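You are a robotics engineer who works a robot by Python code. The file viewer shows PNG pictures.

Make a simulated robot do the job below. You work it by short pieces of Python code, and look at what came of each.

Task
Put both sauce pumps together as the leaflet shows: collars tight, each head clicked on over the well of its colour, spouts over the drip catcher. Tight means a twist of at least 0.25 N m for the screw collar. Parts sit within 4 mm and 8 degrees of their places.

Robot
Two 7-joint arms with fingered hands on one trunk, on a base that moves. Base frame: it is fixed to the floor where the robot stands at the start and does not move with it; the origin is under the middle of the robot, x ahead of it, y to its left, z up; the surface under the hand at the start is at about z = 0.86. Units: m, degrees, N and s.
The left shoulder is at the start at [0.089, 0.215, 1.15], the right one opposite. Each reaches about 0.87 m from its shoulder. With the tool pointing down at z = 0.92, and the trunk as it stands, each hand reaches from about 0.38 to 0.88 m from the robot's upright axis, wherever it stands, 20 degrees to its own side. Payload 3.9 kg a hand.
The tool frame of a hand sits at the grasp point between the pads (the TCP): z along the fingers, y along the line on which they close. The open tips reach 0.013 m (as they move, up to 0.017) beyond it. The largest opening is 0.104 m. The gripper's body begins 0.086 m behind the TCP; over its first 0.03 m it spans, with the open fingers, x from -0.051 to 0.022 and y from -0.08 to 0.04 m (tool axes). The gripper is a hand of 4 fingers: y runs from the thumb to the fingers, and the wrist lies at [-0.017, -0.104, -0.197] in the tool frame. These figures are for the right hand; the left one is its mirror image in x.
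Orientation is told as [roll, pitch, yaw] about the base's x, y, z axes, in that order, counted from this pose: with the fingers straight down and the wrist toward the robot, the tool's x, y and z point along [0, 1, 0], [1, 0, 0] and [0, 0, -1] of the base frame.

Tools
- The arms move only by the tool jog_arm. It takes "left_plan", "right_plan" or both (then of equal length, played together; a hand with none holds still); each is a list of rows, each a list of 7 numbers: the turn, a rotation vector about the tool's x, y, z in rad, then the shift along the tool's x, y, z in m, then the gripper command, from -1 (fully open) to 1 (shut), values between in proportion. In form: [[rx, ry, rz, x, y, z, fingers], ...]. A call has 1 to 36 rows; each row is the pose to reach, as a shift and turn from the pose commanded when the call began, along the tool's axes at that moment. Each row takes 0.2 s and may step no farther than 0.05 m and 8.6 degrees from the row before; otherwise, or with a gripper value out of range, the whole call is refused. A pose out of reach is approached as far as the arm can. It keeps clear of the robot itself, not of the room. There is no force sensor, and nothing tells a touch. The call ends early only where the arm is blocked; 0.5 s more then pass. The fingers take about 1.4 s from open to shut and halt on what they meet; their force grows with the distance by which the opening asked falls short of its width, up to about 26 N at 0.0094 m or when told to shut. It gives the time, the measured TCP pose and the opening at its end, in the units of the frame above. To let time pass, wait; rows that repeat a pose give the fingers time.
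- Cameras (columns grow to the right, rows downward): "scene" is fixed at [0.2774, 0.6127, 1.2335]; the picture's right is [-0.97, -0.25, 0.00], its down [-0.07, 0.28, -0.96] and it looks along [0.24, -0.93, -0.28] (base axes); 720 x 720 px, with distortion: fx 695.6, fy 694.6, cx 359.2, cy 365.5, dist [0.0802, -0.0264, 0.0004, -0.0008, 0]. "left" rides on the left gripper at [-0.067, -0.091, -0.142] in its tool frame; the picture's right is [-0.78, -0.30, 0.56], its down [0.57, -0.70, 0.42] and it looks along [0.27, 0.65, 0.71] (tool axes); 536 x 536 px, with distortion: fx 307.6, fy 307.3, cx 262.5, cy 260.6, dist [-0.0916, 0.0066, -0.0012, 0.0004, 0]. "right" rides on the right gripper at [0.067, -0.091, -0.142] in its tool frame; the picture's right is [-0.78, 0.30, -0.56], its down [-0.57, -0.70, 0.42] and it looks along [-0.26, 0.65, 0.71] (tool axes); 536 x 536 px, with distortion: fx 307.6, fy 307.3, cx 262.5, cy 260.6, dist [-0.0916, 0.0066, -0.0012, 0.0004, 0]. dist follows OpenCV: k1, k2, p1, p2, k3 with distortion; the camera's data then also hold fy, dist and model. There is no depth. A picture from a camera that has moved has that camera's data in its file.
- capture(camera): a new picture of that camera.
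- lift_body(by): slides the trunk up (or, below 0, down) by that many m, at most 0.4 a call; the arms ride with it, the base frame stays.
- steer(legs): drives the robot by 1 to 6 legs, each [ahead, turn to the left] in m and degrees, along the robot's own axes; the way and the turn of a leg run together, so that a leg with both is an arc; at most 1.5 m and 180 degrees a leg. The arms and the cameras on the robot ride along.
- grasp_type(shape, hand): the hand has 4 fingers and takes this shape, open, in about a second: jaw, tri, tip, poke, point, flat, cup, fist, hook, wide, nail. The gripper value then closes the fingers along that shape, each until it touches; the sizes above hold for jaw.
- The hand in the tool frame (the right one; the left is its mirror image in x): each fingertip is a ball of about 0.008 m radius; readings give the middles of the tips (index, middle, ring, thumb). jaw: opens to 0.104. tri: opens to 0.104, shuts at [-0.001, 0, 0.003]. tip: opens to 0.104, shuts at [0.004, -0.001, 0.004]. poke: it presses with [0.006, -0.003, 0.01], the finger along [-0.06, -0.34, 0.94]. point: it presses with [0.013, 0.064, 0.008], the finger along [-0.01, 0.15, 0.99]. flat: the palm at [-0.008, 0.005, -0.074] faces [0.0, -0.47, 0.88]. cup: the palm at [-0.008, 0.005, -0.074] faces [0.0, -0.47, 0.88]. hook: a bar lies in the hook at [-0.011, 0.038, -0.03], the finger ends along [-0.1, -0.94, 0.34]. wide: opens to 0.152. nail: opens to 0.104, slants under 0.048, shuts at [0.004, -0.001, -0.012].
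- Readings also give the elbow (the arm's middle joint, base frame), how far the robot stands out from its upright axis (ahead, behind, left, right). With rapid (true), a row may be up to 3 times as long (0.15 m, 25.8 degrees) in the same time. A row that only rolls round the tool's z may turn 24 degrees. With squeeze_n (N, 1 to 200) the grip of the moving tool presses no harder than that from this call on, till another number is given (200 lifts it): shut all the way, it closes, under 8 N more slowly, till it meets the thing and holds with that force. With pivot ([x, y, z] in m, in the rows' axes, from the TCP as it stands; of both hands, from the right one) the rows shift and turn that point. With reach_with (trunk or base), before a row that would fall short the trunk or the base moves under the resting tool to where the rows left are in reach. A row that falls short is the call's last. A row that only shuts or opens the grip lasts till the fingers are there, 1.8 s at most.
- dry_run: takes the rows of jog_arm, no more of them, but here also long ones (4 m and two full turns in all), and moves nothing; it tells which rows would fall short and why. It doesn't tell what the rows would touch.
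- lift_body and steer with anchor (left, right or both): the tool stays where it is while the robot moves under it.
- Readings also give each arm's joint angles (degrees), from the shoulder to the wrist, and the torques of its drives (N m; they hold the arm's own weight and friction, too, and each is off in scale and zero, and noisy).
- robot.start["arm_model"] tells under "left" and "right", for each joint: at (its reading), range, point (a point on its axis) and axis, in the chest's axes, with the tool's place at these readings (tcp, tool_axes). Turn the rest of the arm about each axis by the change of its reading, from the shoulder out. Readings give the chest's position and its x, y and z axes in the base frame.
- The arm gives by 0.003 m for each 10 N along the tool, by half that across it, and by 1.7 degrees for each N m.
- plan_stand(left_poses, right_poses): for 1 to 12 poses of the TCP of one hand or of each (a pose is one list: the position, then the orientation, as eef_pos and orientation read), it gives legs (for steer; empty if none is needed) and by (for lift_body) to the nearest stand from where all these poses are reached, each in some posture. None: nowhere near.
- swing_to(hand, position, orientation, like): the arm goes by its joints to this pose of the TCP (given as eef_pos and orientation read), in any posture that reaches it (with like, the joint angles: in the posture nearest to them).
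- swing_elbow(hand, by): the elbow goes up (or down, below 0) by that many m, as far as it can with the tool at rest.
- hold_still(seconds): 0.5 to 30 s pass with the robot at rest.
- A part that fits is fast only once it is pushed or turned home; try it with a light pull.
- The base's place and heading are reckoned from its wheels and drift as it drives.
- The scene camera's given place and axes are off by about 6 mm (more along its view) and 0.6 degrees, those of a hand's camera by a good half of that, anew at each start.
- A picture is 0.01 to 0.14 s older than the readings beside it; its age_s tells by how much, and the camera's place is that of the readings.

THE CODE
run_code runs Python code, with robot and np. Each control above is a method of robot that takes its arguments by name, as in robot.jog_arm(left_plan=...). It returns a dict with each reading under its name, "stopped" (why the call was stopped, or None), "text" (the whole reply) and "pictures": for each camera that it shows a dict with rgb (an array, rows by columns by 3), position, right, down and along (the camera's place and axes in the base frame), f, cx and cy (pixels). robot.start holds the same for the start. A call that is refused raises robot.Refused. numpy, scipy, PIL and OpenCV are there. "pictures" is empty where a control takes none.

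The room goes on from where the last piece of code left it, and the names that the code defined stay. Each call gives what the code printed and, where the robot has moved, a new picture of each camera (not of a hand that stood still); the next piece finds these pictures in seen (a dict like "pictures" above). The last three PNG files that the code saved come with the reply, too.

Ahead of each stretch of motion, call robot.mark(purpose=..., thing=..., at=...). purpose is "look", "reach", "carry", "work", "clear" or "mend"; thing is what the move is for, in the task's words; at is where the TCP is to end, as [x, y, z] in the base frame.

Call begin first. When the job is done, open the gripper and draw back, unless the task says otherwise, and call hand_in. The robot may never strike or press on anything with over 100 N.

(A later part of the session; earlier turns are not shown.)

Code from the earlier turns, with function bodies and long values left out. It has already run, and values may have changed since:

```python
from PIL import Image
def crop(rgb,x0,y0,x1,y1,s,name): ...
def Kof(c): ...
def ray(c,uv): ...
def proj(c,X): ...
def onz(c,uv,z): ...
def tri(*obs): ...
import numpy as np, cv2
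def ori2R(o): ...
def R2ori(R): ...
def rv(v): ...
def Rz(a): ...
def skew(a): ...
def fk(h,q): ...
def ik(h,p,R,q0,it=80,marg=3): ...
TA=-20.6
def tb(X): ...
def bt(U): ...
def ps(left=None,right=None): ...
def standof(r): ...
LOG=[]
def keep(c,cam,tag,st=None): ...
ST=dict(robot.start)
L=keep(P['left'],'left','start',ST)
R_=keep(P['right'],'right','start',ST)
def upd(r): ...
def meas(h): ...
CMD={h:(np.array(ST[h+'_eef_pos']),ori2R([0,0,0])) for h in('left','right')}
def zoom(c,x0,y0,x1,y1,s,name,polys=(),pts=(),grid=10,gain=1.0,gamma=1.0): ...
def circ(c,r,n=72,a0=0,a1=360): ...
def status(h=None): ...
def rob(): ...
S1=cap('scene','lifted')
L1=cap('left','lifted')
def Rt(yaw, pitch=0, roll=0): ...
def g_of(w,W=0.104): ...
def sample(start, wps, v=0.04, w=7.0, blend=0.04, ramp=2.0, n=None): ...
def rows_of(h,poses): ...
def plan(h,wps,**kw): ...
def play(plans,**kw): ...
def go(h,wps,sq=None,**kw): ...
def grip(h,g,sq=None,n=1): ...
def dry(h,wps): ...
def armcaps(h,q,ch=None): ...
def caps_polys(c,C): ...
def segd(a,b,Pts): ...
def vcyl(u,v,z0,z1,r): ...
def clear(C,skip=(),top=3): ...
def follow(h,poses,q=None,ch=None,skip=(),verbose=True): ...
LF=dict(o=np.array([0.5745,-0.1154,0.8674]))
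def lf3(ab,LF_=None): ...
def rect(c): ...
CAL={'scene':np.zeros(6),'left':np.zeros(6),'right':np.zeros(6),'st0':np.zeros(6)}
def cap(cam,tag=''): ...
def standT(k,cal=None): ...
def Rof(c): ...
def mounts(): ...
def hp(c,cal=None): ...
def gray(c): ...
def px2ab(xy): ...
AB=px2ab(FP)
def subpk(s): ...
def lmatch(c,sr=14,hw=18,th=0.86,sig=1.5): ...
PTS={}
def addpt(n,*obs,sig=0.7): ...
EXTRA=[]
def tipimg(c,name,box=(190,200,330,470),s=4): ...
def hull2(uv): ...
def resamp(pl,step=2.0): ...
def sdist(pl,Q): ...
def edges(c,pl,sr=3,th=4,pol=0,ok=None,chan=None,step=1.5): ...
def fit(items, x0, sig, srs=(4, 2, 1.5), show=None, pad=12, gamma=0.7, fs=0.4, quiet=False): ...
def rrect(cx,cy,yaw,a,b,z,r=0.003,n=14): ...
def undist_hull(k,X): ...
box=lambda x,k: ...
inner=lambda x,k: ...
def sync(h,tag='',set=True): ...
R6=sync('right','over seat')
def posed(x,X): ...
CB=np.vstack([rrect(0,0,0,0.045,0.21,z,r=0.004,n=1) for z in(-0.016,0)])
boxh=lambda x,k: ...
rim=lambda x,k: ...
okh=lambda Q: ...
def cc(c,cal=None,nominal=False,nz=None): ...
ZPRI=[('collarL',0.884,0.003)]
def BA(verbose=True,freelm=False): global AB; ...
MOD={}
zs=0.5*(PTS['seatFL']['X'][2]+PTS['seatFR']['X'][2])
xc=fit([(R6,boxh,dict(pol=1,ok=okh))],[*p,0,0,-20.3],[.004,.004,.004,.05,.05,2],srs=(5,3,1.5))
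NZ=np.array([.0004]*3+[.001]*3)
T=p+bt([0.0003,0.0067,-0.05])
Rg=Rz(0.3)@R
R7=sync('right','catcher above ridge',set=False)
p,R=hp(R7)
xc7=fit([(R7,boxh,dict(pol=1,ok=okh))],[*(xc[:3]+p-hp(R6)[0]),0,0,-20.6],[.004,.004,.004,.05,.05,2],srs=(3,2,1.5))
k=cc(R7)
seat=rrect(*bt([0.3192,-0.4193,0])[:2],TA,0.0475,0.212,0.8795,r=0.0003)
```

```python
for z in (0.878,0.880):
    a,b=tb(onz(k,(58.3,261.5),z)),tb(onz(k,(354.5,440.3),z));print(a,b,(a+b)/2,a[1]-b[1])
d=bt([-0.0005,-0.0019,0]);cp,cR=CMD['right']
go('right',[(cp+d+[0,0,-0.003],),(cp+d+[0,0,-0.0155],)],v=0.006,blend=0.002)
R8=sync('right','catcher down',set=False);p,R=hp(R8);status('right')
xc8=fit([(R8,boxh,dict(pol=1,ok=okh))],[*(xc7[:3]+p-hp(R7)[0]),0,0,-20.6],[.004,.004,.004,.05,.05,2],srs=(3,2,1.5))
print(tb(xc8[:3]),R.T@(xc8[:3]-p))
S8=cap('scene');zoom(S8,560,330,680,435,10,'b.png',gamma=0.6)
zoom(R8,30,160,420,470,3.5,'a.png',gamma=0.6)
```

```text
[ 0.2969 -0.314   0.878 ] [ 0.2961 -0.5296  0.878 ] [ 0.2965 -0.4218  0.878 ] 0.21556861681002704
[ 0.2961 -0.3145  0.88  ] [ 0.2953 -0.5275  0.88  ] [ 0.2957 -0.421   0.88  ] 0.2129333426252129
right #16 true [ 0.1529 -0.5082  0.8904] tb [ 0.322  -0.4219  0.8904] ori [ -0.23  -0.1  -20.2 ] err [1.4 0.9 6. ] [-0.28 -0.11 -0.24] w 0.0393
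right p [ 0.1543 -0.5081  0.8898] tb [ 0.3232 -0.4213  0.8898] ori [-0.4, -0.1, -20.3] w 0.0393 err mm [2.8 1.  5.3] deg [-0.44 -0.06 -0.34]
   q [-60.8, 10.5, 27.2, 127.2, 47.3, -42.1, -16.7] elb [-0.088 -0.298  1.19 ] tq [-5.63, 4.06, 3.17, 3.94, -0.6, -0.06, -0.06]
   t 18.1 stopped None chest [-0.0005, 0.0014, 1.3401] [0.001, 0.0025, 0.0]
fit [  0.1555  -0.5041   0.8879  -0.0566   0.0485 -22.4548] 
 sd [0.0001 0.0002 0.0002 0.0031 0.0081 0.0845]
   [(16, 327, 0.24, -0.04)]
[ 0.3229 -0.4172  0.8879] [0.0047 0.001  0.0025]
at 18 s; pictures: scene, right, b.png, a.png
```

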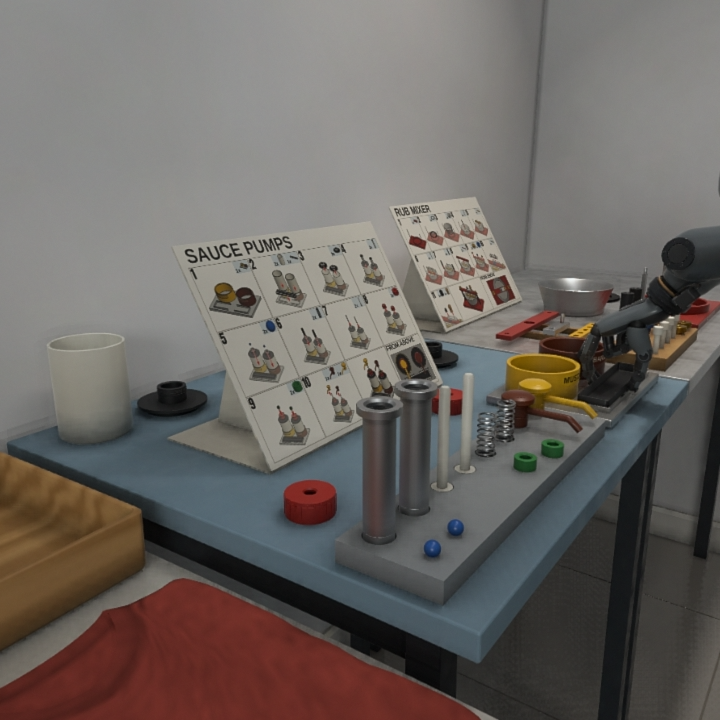

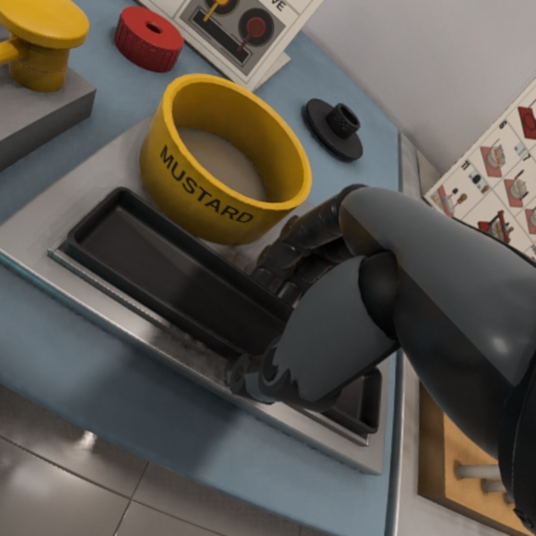

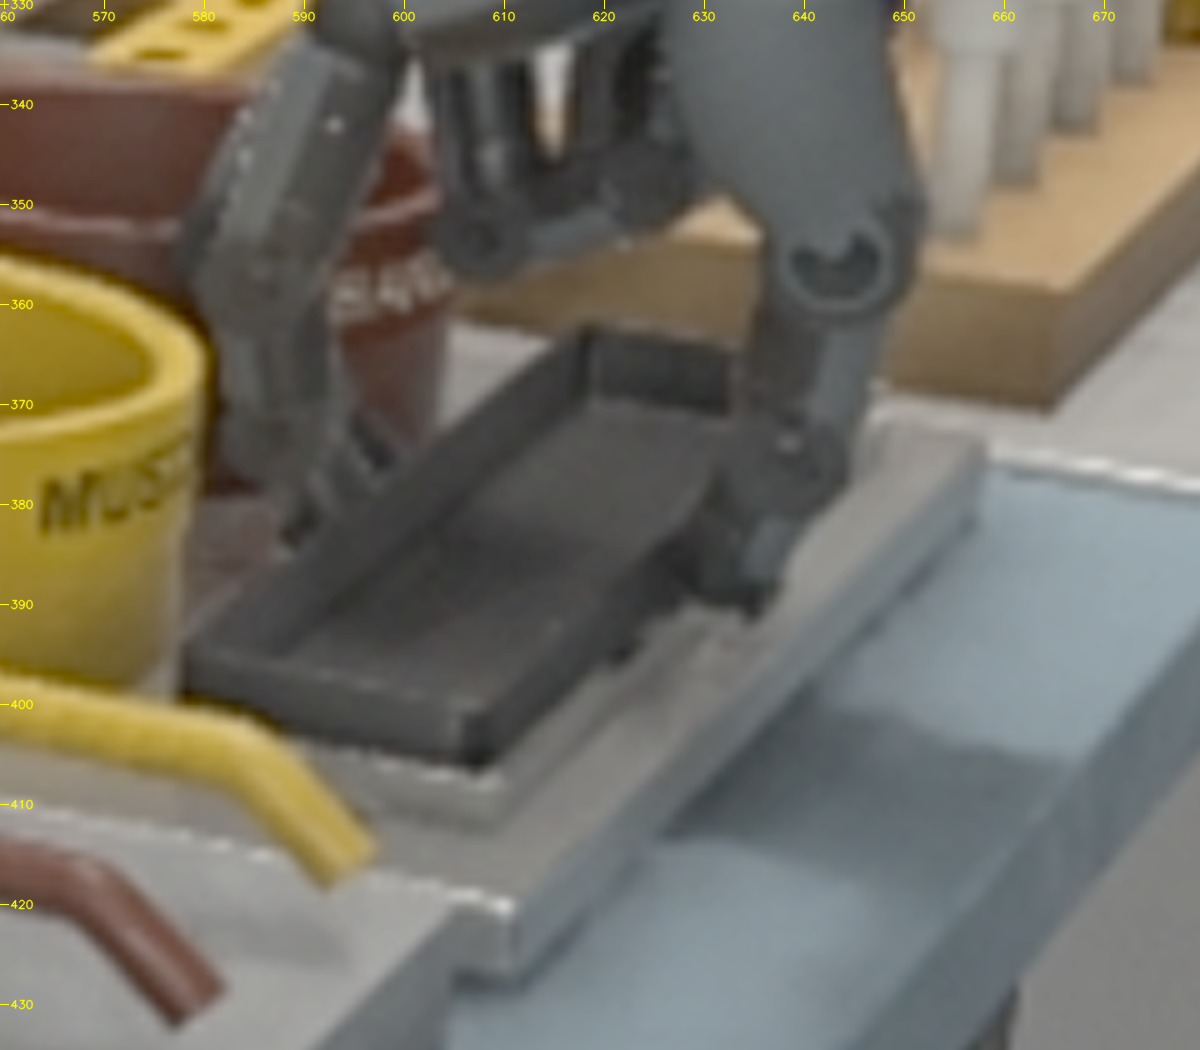

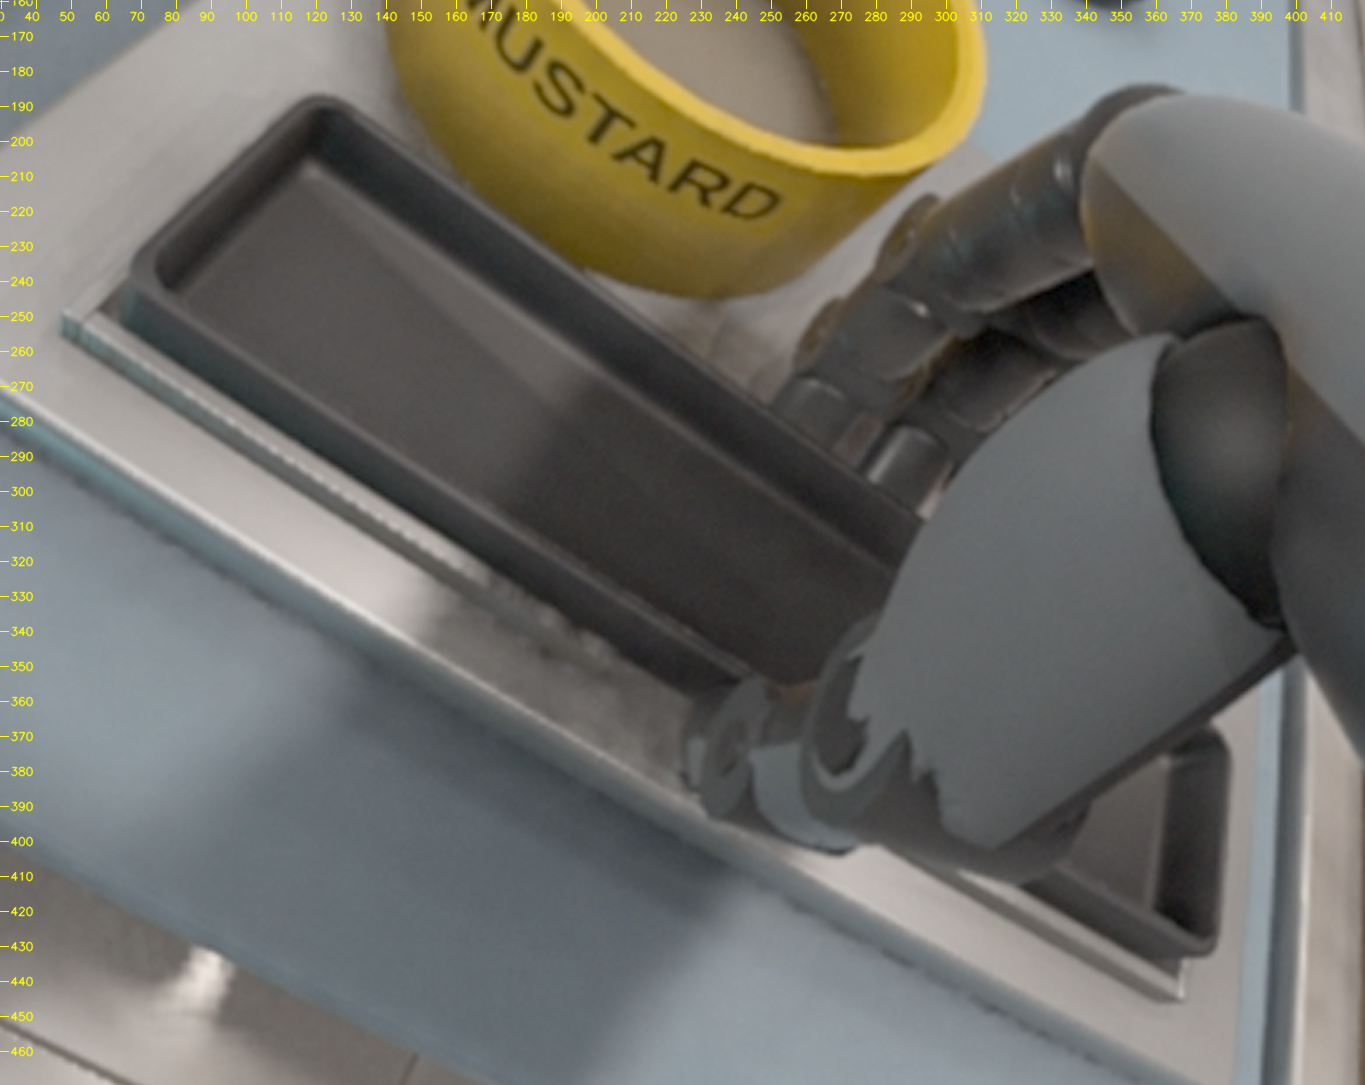

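```python
for c in (R7,R8):print(lmatch(c))
def cf(ix,iy,iz,ir,a0=0,a1=360):return lambda x,k:proj(k,circ([x[ix],x[iy],x[iz]],x[ir],60,a0,a1))
YEL=[1,0.6,-1.6]
wy=bt([0.41,-0.35,0])
xw=fit([(R6,cf(0,1,2,3),dict(chan=YEL,ok=lambda Q:(Q[:,0]>235)|(Q[:,1]<175))),(R7,cf(0,1,2,3),dict(ok=lambda Q:(Q[:,0]>270)|(Q[:,1]<110),chan=YEL)),(R_,cf(0,1,2,3),dict(chan=YEL,ok=lambda Q:Q[:,1]>445)),(R8,cf(0,1,2,3),dict(ok=lambda Q:((Q[:,0]>280)&(Q[:,1]<200))|(Q[:,1]<95),chan=YEL)),
  (R7,cf(0,1,2,4),{}),(R6,cf(0,1,2,4),dict(ok=lambda Q:(Q[:,0]>235)|(Q[:,1]<185))),(R_,cf(0,1,2,4),{}),(S1,cf(0,1,2,3),dict(chan=YEL,ok=lambda Q:Q[:,1]<361))],[wy[0],wy[1],0.92,0.056,0.05],[.005,.005,.005,.002,.002],srs=(6,4,2,1.5),show='a.png')
print(tb(xw[:3]))
wb=bt([0.41,-0.485,0])
xb=fit([(S1,cf(0,1,2,3),dict(ok=lambda Q:Q[:,1]<346)),(S1,cf(0,1,2,4),{})],[wb[0],wb[1],xw[2],xw[3],xw[4]],[.01,.01,.0001,.0001,.0001],srs=(4,2,1.5),show='b.png');print(tb(xb[:3]))
```

```text
0
0
fit [ 0.2596 -0.4736  0.9177  0.0552  0.049 ] 
 sd [0.0001 0.     0.0001 0.     0.    ]
   [(13, 164, 0.7, -0.54), (15, 138, 1.18, -1.14), (2, 138, 0.26, 0.24), (16, 22, 1.18, -1.14), (15, 228, 0.82, 0.11), (13, 148, 0.27, 0.23), (2, 152, 0.13, -0.06), (3, 48, 1.02, -1.02)]
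[ 0.4096 -0.352   0.9177]
fit [ 0.2112 -0.6033  0.9177  0.0552  0.0473] 
 sd [0.0005 0.0008 0.0001 0.0001 0.0006]
   [(3, 35, 0.31, 0.25), (3, 82, 0.36, 0.18)]
[ 0.41   -0.4904  0.9177]
at 18 s; pictures: a.png, b.png
```

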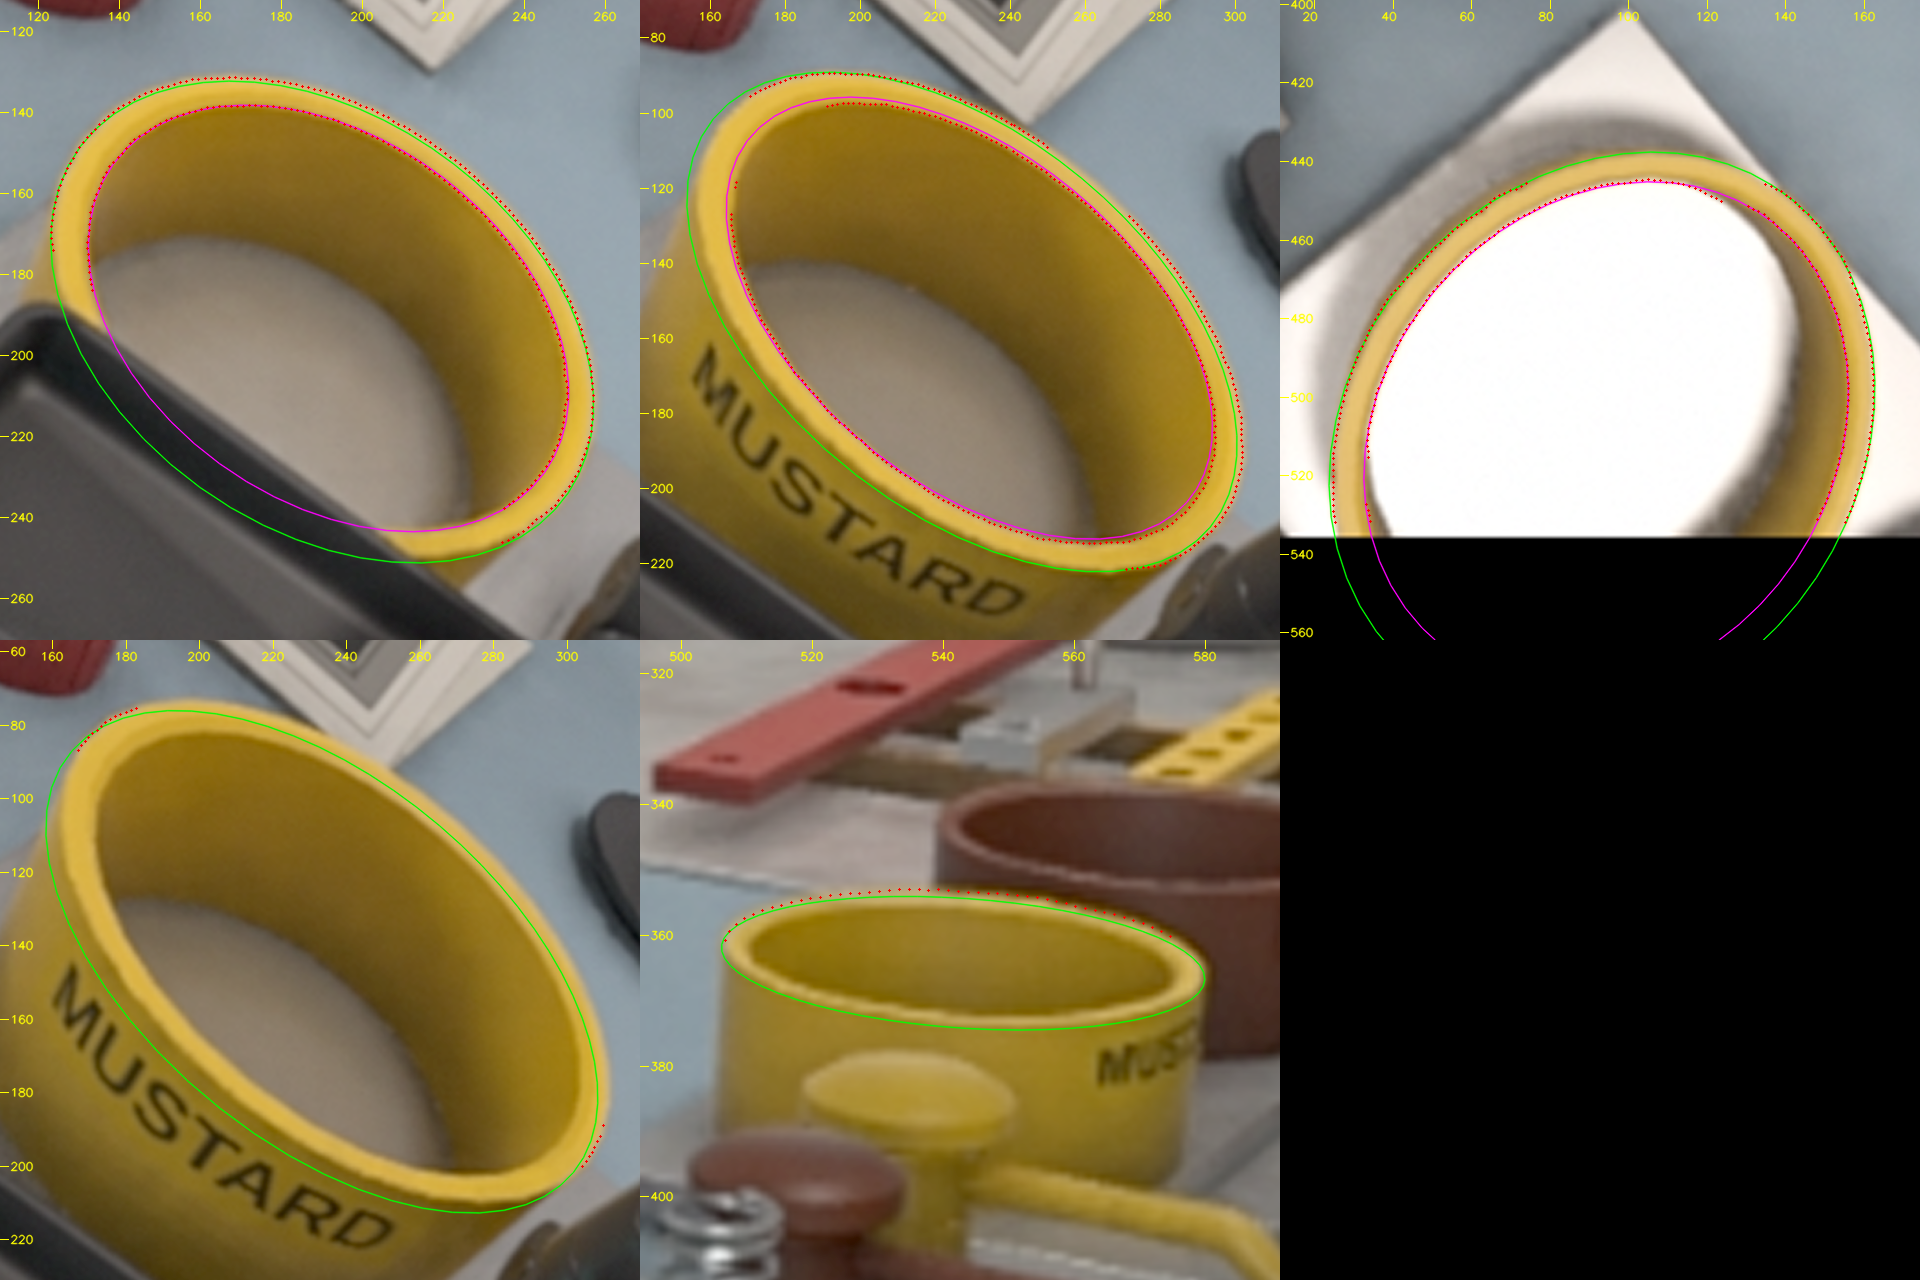

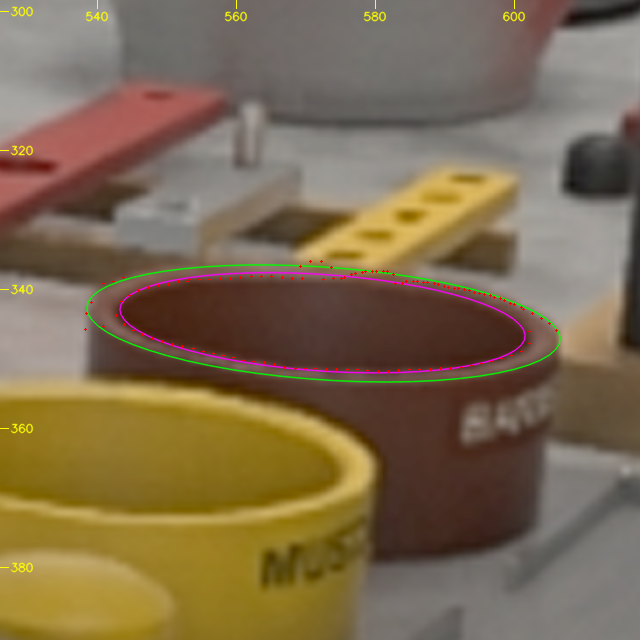

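```python
NZ=np.array([.0005]*3+[.0012]*3)
robot.mark(purpose='clear',thing='drip catcher',at=[0.153,-0.508,0.99])
cp,cR=CMD['right'];a=cp+bt([-0.001,0,0.005])
play({'right':[(a,cR,g_of(0.052))]*4})
print(ST['right_width'])
go('right',[(a+[0,0,0.05],),(bt([0.36,-0.43,1.02]),)],v=0.025,blend=0.02)
R9=sync('right','after catcher');S9=cap('scene')
zoom(S9,560,330,680,435,10,'b.png',gamma=0.6)
```

```text
0.0513
right #18 true [ 0.1858 -0.5278  1.0209] tb [ 0.3597 -0.4286  1.0209] ori [ -0.12   0.21 -20.3 ] err [0.2 1.4 0.9] [-0.07  0.14 -0.34] w 0.0514
at 21 s; pictures: scene, right, b.png
```

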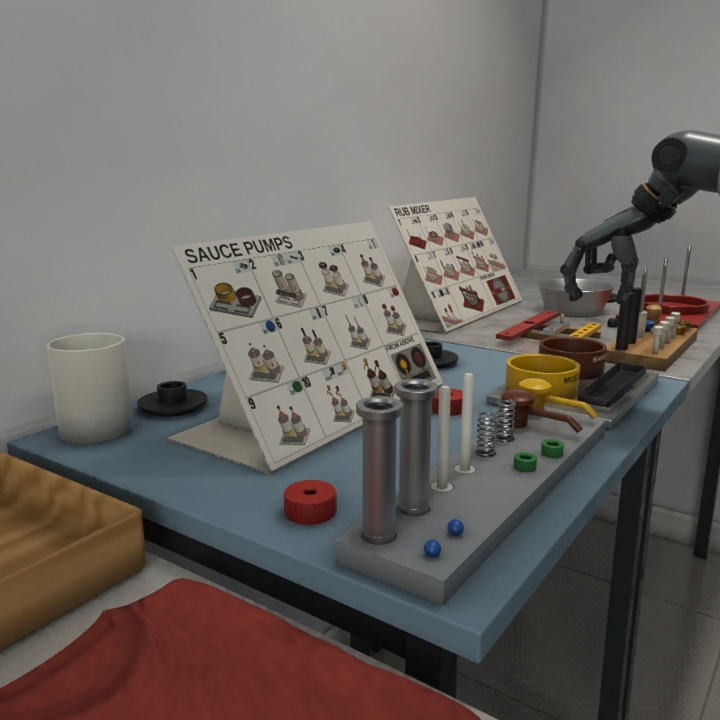

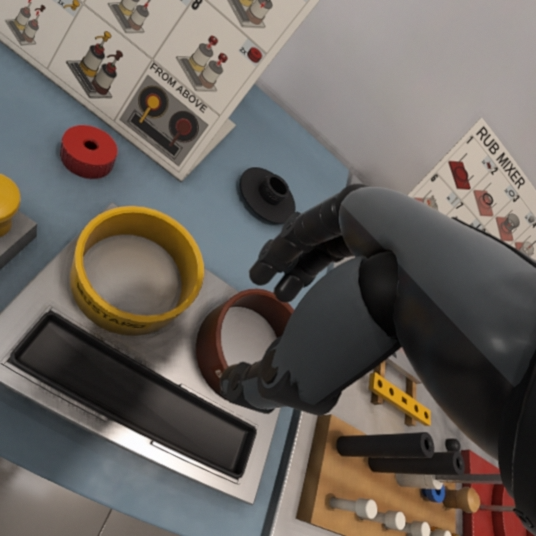

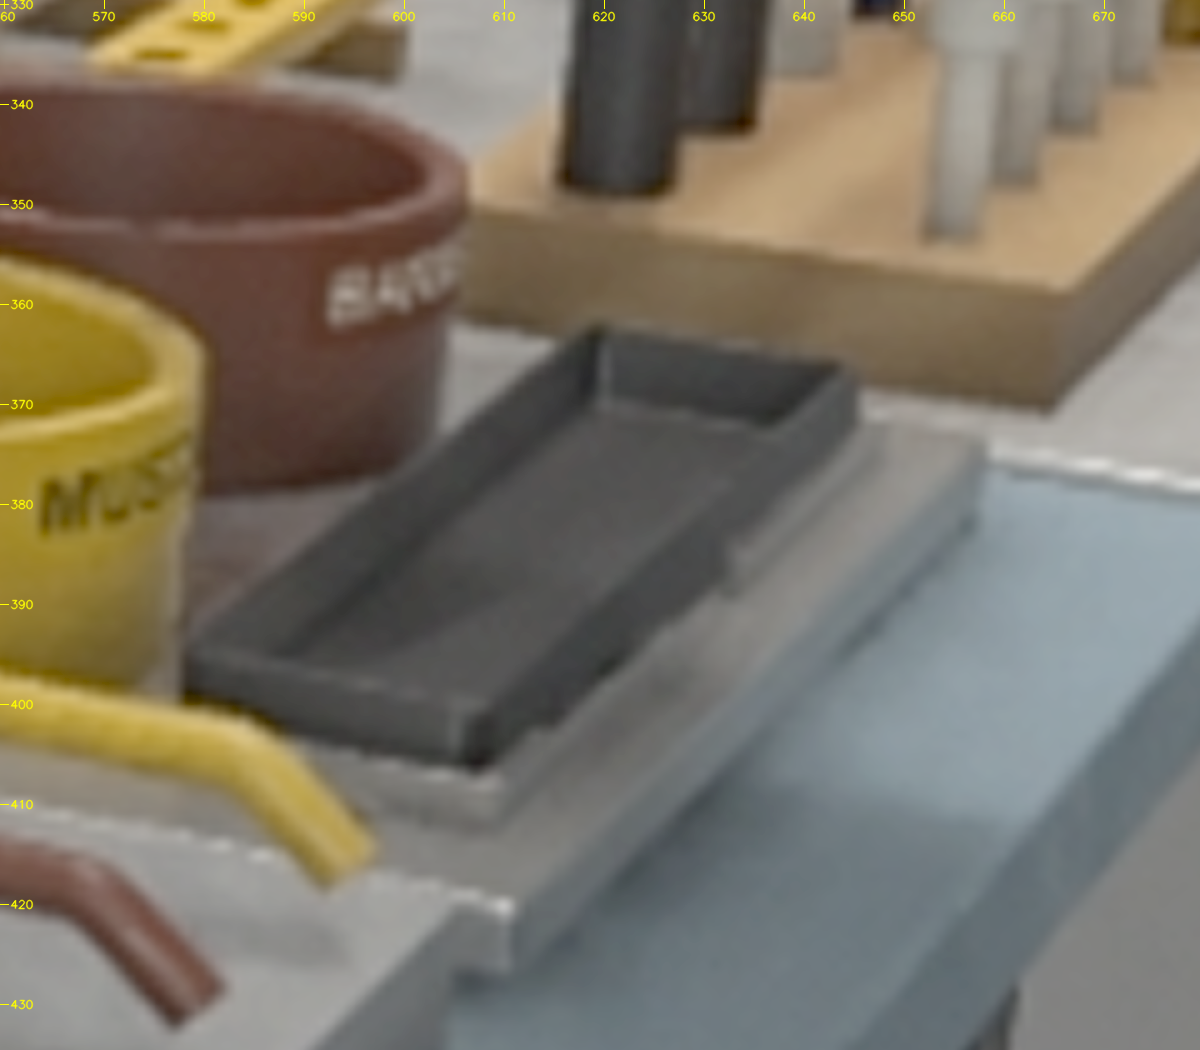

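```python
print(lmatch(R9))
zoom(R9,0,290,280,510,5,'a.png',gamma=0.6)
zoom(R9,220,140,320,240,10,'b.png',gamma=0.5)
Image.fromarray(np.hstack([zoom(R7,290,90,370,180,8,None,gamma=0.5),zoom(S1,125,355,215,445,8,None,gamma=0.5)])).save('c.png')
```

```text
20
at 21 s; pictures: a.png, b.png, c.png
```

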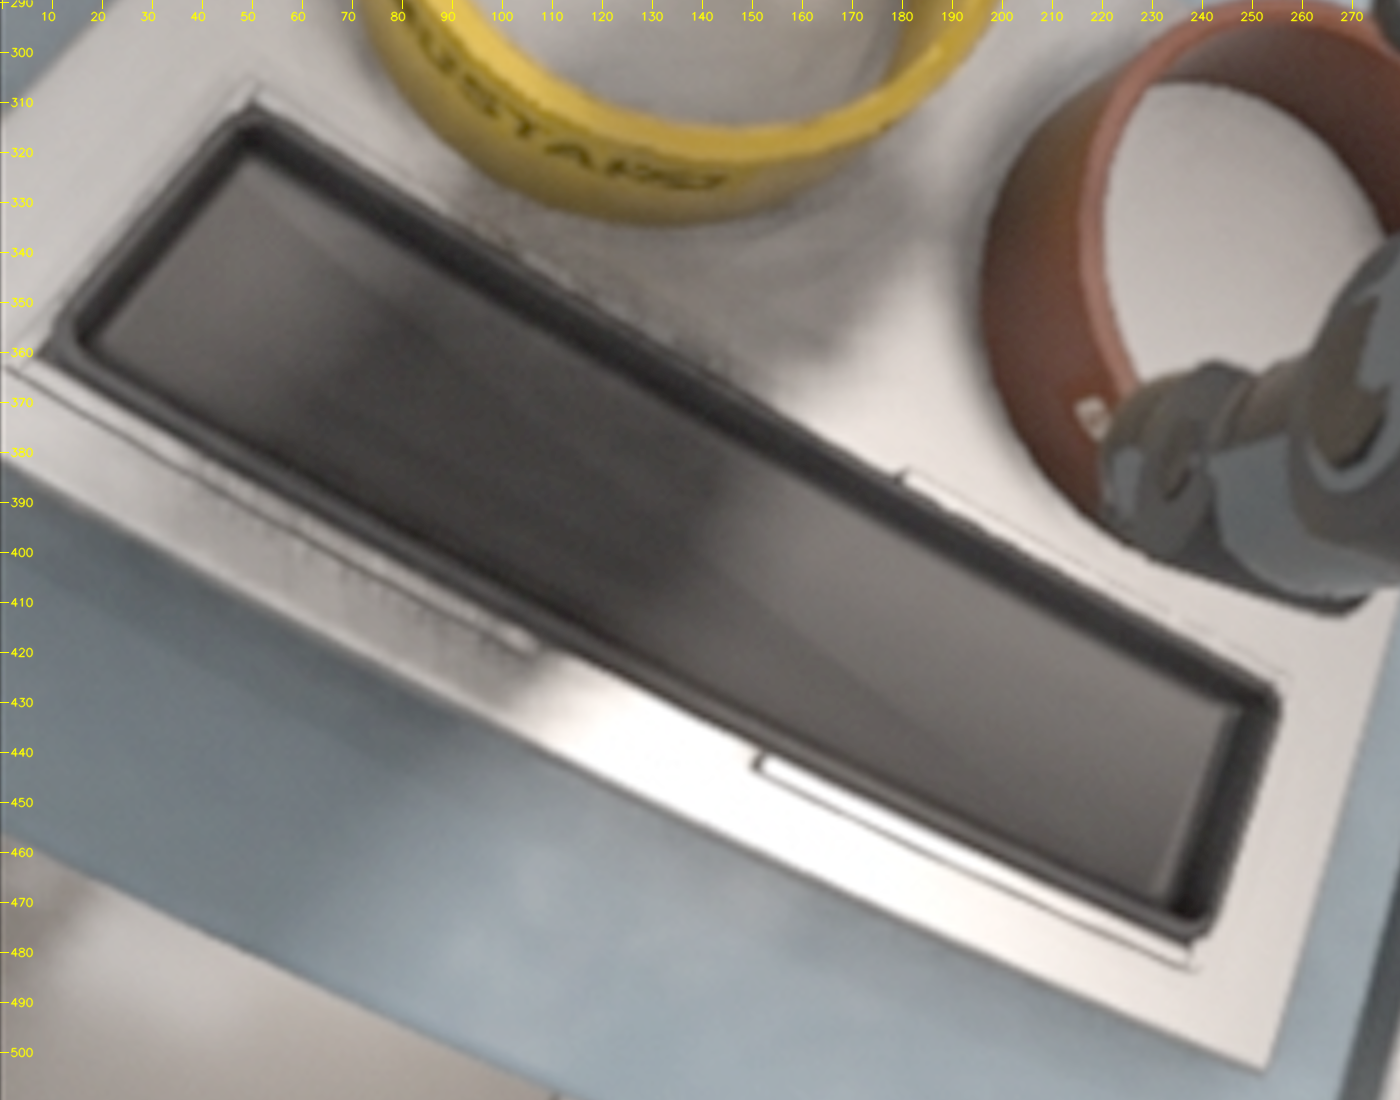

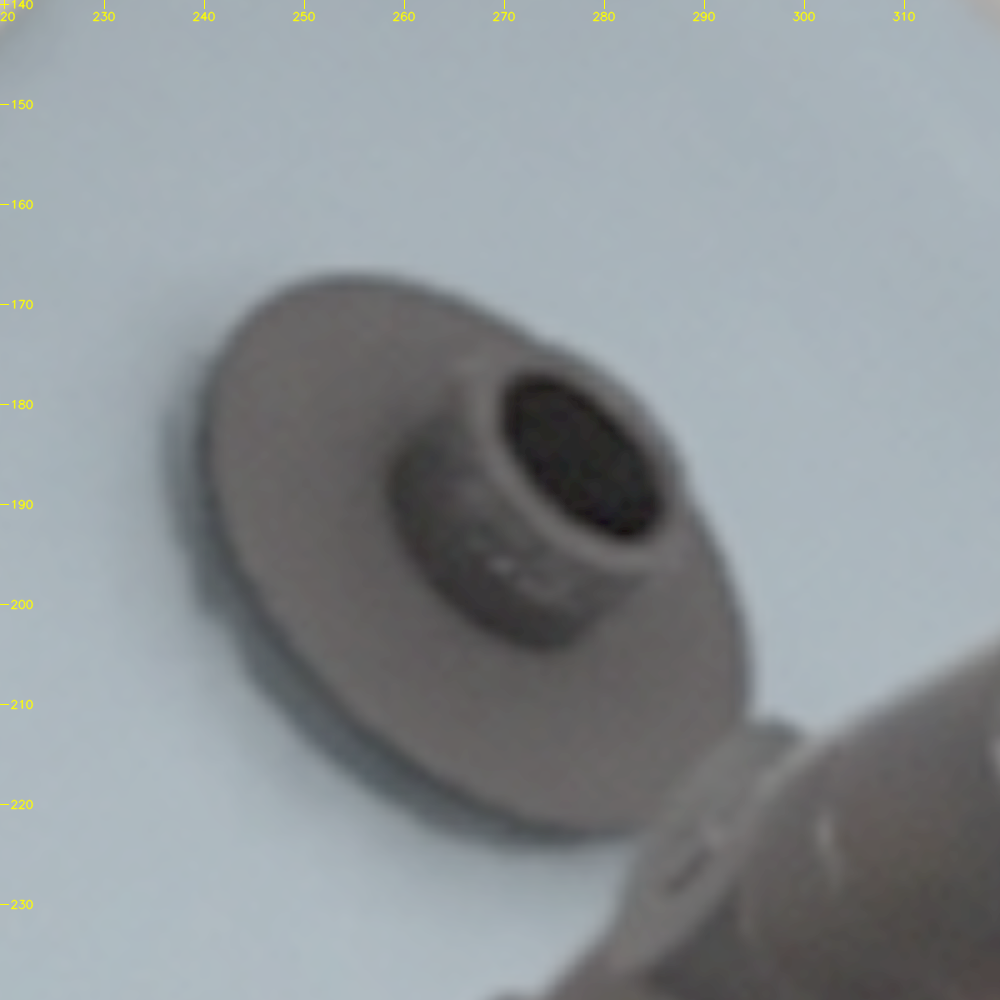

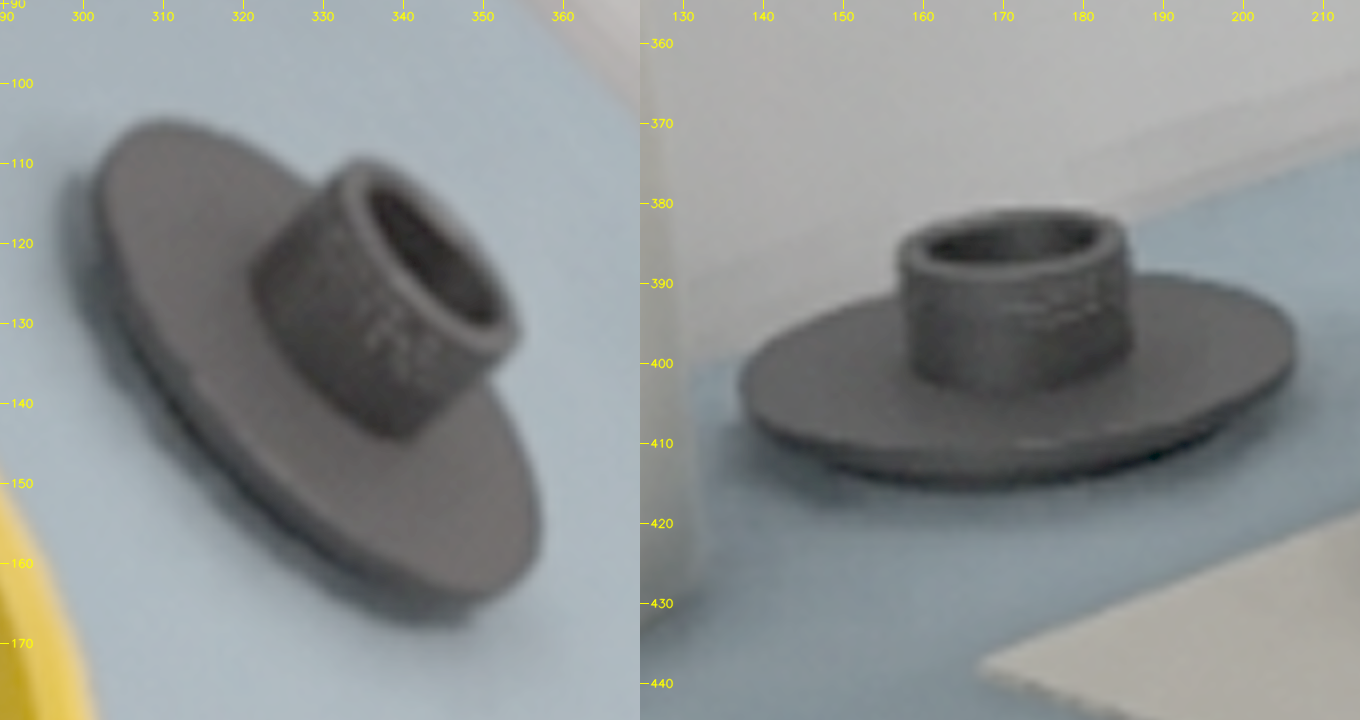

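```python
addpt('baseFR',(R9,(252.6,503.3)))
BA(verbose=False)
def cyl(ix,iy,iz0,iz1,ir):return lambda x,k:undist_hull(k,np.vstack([circ([x[ix],x[iy],x[z]],x[ir],48) for z in(iz0,iz1)]))
j=bt([0.875,0.125,0])
xj=fit([(S1,cyl(0,1,2,3,4),{}),(L1,cyl(0,1,2,3,4),dict(ok=lambda Q:(Q[:,0]<372)|(Q[:,1]<212))),(L,cyl(0,1,2,3,4),dict(ok=lambda Q:(Q[:,0]<313)|((Q[:,1]>170)&(Q[:,0]<340)))),(S1,cf(0,1,3,5),{}),(L1,cf(0,1,3,5),{})],[j[0],j[1],0.86,0.99,0.047,0.044],[.005,.005,.003,.005,.002,.002],show='a.png');print(tb(xj[:3]))
j=bt([0.865,-0.24,0])
xj2=fit([(L1,cf(0,1,2,4),dict(ok=lambda Q:Q[:,1]<170))],[j[0],j[1],xj[3],xj[4],xj[5]],[.01,.01,.0001,.0001,.0001],srs=(4,2,1));print(tb(xj2[:3]))
j=bt([0.657,-0.445,0])
# lid: x,y,zdisc top,zneck top,rdisc,rneck,rbore
far=lambda Q:(Q[:,0]<268)&(Q[:,1]<180)
xl2=fit([(R9,cf(0,1,2,4),dict(ok=lambda Q:(Q[:,1]<173)|((Q[:,0]>289)&(Q[:,1]<210)&(Q[:,1]>192))|(Q[:,0]<250))),(R9,cf(0,1,3,6),{}),(R7,cf(0,1,3,6),{}),(R6,cf(0,1,3,6),{}),(R6,cf(0,1,2,4),{}),(R7,cf(0,1,2,4),dict(ok=lambda Q:(Q[:,0]<328)|(Q[:,1]>140))),(R7,cf(0,1,3,5),dict(ok=lambda Q:Q[:,0]-Q[:,1]>222)),(S1,cf(0,1,2,4),dict(ok=lambda Q:Q[:,0]>445))],
  [j[0],j[1],0.872,0.894,0.047,0.02,0.015],[.005,.005,.005,.005,.002,.002,.002],show='b.png');print(tb(xl2[:3]))
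j=bt([0.87,-0.005,0])
xl1=fit([(S1,cf(0,1,2,4),dict(ok=lambda Q:(Q[:,0]<156)|(Q[:,0]>188))),(S1,cf(0,1,3,6),{}),(S1,cf(0,1,3,5),dict(ok=lambda Q:Q[:,1]<386)),(L1,cf(0,1,2,4),dict(ok=lambda Q:Q[:,1]<203))],[j[0],j[1],*xl2[2:]],[.01,.01,.001,.001,.001,.001,.001],show='c.png');print(tb(xl1[:3]))
```

```text
scene [-0.8 -0.5  5.6  6.3 -1.7 -3.3] +- [1.6 1.9 1.6 1.7 1.6 1.6]
left [-0.3  1.  -2.   4.1 -2.1 -4.8] +- [1.4 1.3 1.6 1.9 1.8 1.9]
right [ 0.1  0.4  1.7 -0.4  0.6 -2.2] +- [1.3 1.2 1.5 1.8 1.5 1.2]
fit [ 0.8604 -0.1892  0.863   0.9902  0.0479  0.0438] 
 sd [0.0001 0.0002 0.0002 0.0001 0.0001 0.0002]
   [(3, 161, 0.16, 0.03), (4, 79, 0.4, 0.07), (1, 41, 0.05, 0.01), (3, 101, 0.52, -0.07), (4, 74, 0.18, -0.0)]
[0.8719 0.1256 0.863 ]
fit [ 0.7125 -0.5234  0.9902  0.0479  0.0438] 
 sd [0.0004 0.0004 0.0001 0.0001 0.0001]
   [(4, 23, 0.07, 0.02)]
[ 0.8511 -0.2393  0.9902]
fit [ 0.4584 -0.638   0.8707  0.8955  0.0519  0.0172  0.0176] 
 sd [0.0004 0.0003 0.0003 0.0002 0.0001 0.0006 0.0002]
   [(18, 56, 0.1, 0.06), (18, 38, 0.51, 0.01), (15, 39, 0.26, 0.1), (13, 37, 0.12, -0.04), (13, 89, 0.24, -0.04), (15, 89, 0.29, -0.1), (15, 20, 0.2, 0.13), (3, 21, 0.33, -0.22)]
[ 0.6535 -0.436   0.8707]
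fit [ 0.8073 -0.3054  0.8712  0.8954  0.0516  0.0175  0.0174] 
 sd [0.0005 0.0009 0.0004 0.0003 0.0002 0.0005 0.0004]
   [(3, 59, 0.06, -0.01), (3, 35, 0.1, 0.02), (3, 20, 0.11, 0.02), (4, 9, 0.18, 0.0)]
[ 0.8631 -0.0018  0.8712]
at 21 s; pictures: a.png, b.png, c.png
```

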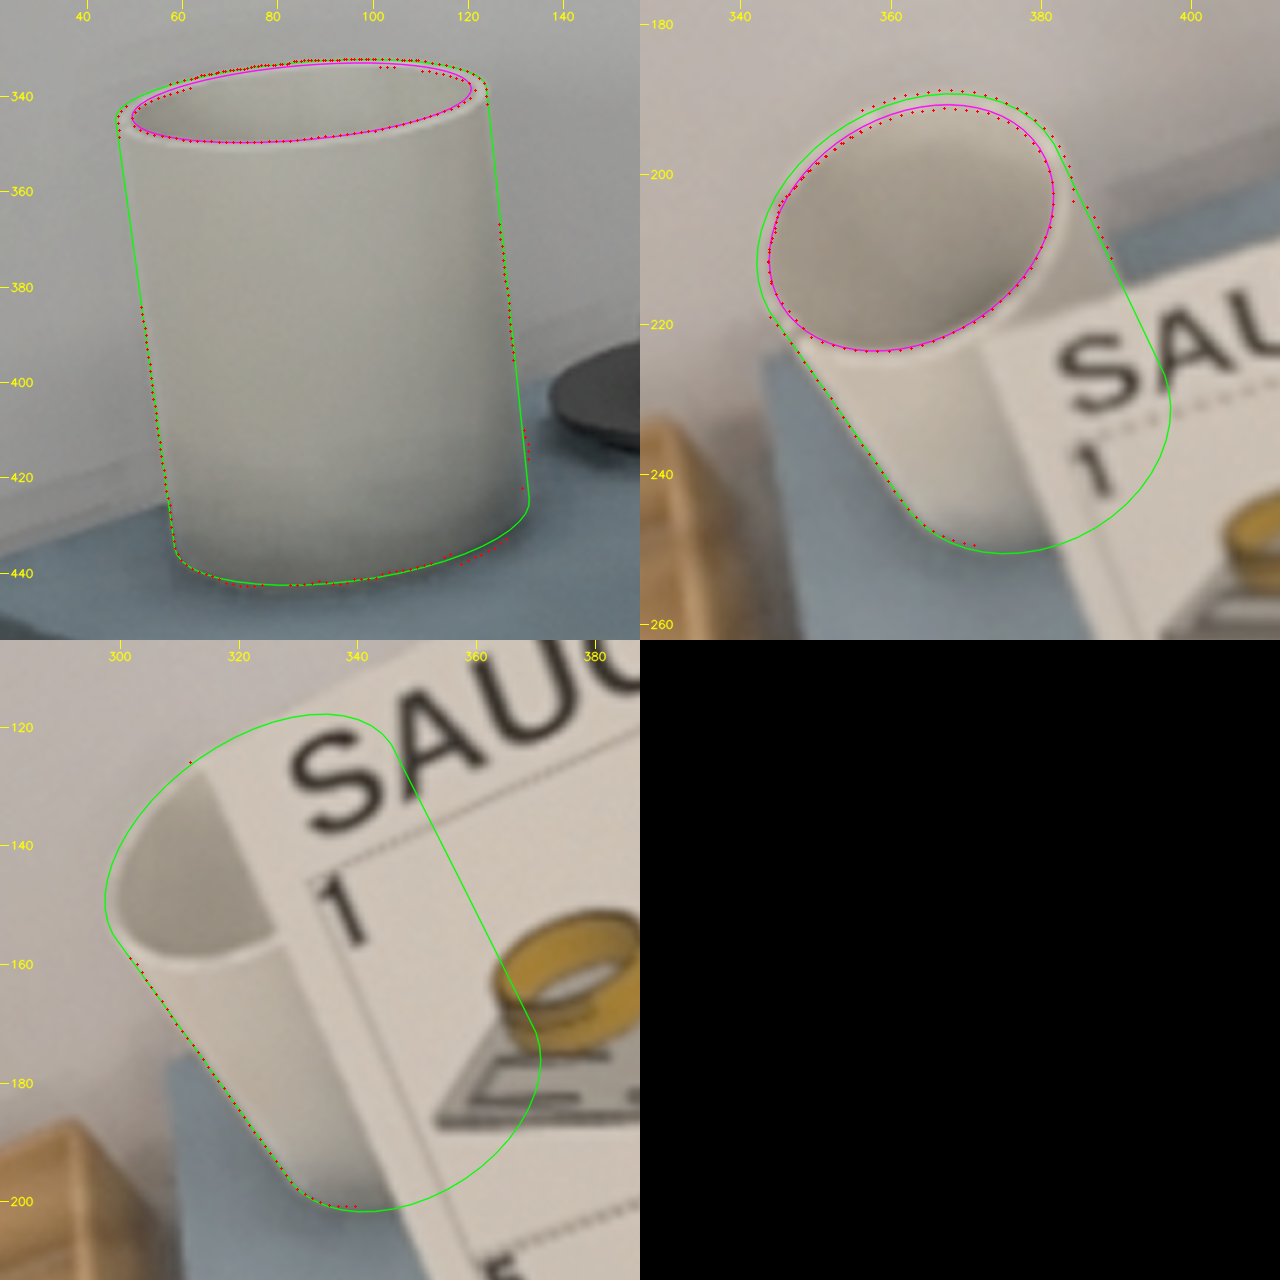

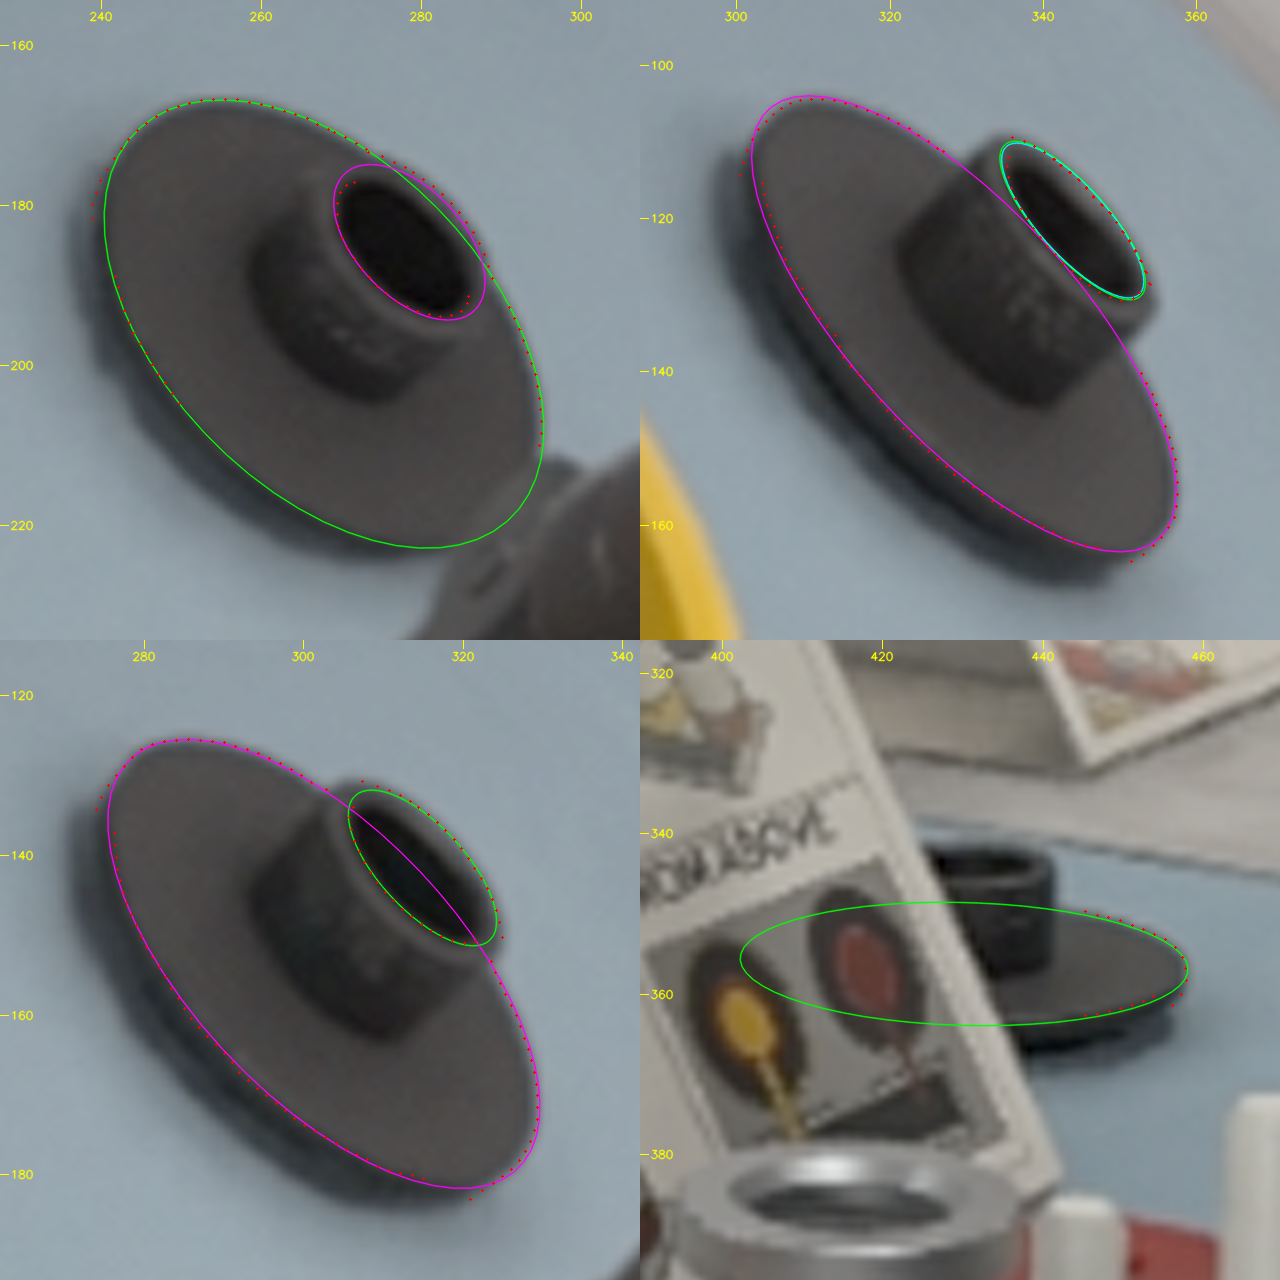

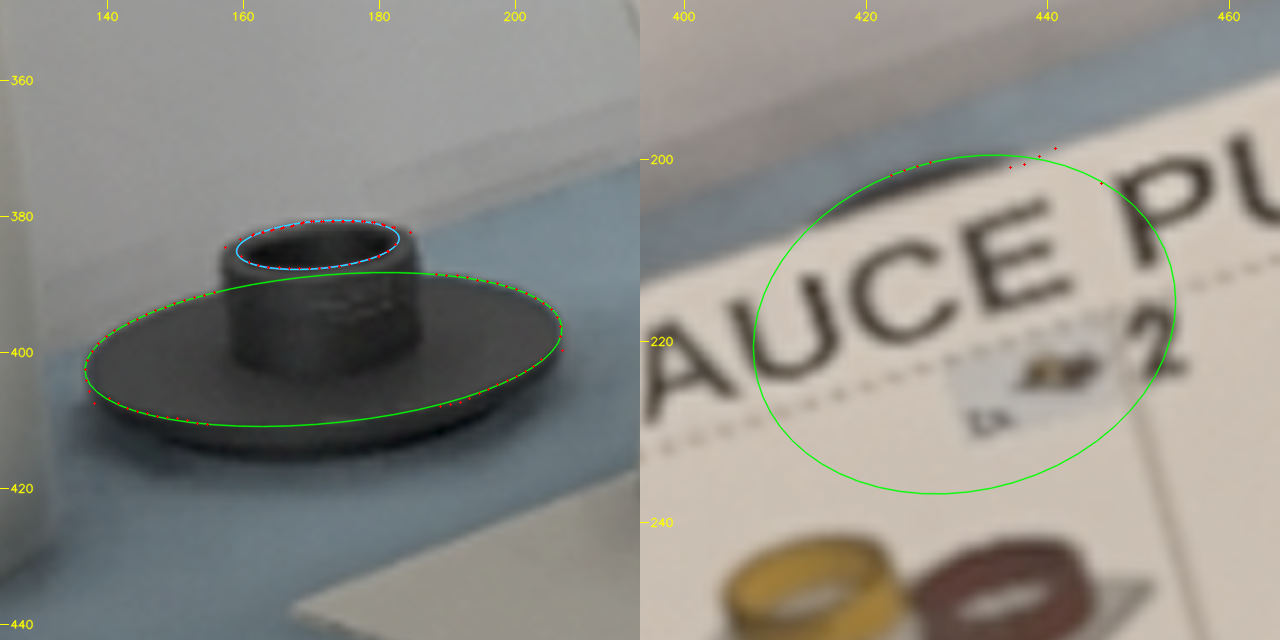

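```python
zoom(S1,590,400,720,720,4,'a.png',gamma=0.5)
Image.fromarray(np.hstack([zoom(S1,490,0,590,300,3,None,gamma=1.5,gain=2),zoom(S1,150,300,300,480,5,None,gamma=0.7)])).save('b.png')
zoom(S1,300,580,560,720,5,'c.png',gamma=0.4)
for ab in[(0,0),(0.42,0),(0,0.3),(0.42,0.3)]:print(tb(lf3(ab)))
```

```text
[0.5748 0.0963 0.8638]
[ 0.5632 -0.3235  0.8595]
[0.7252 0.0895 1.1233]
[ 0.7136 -0.3303  1.119 ]
at 21 s; pictures: a.png, b.png, c.png
```

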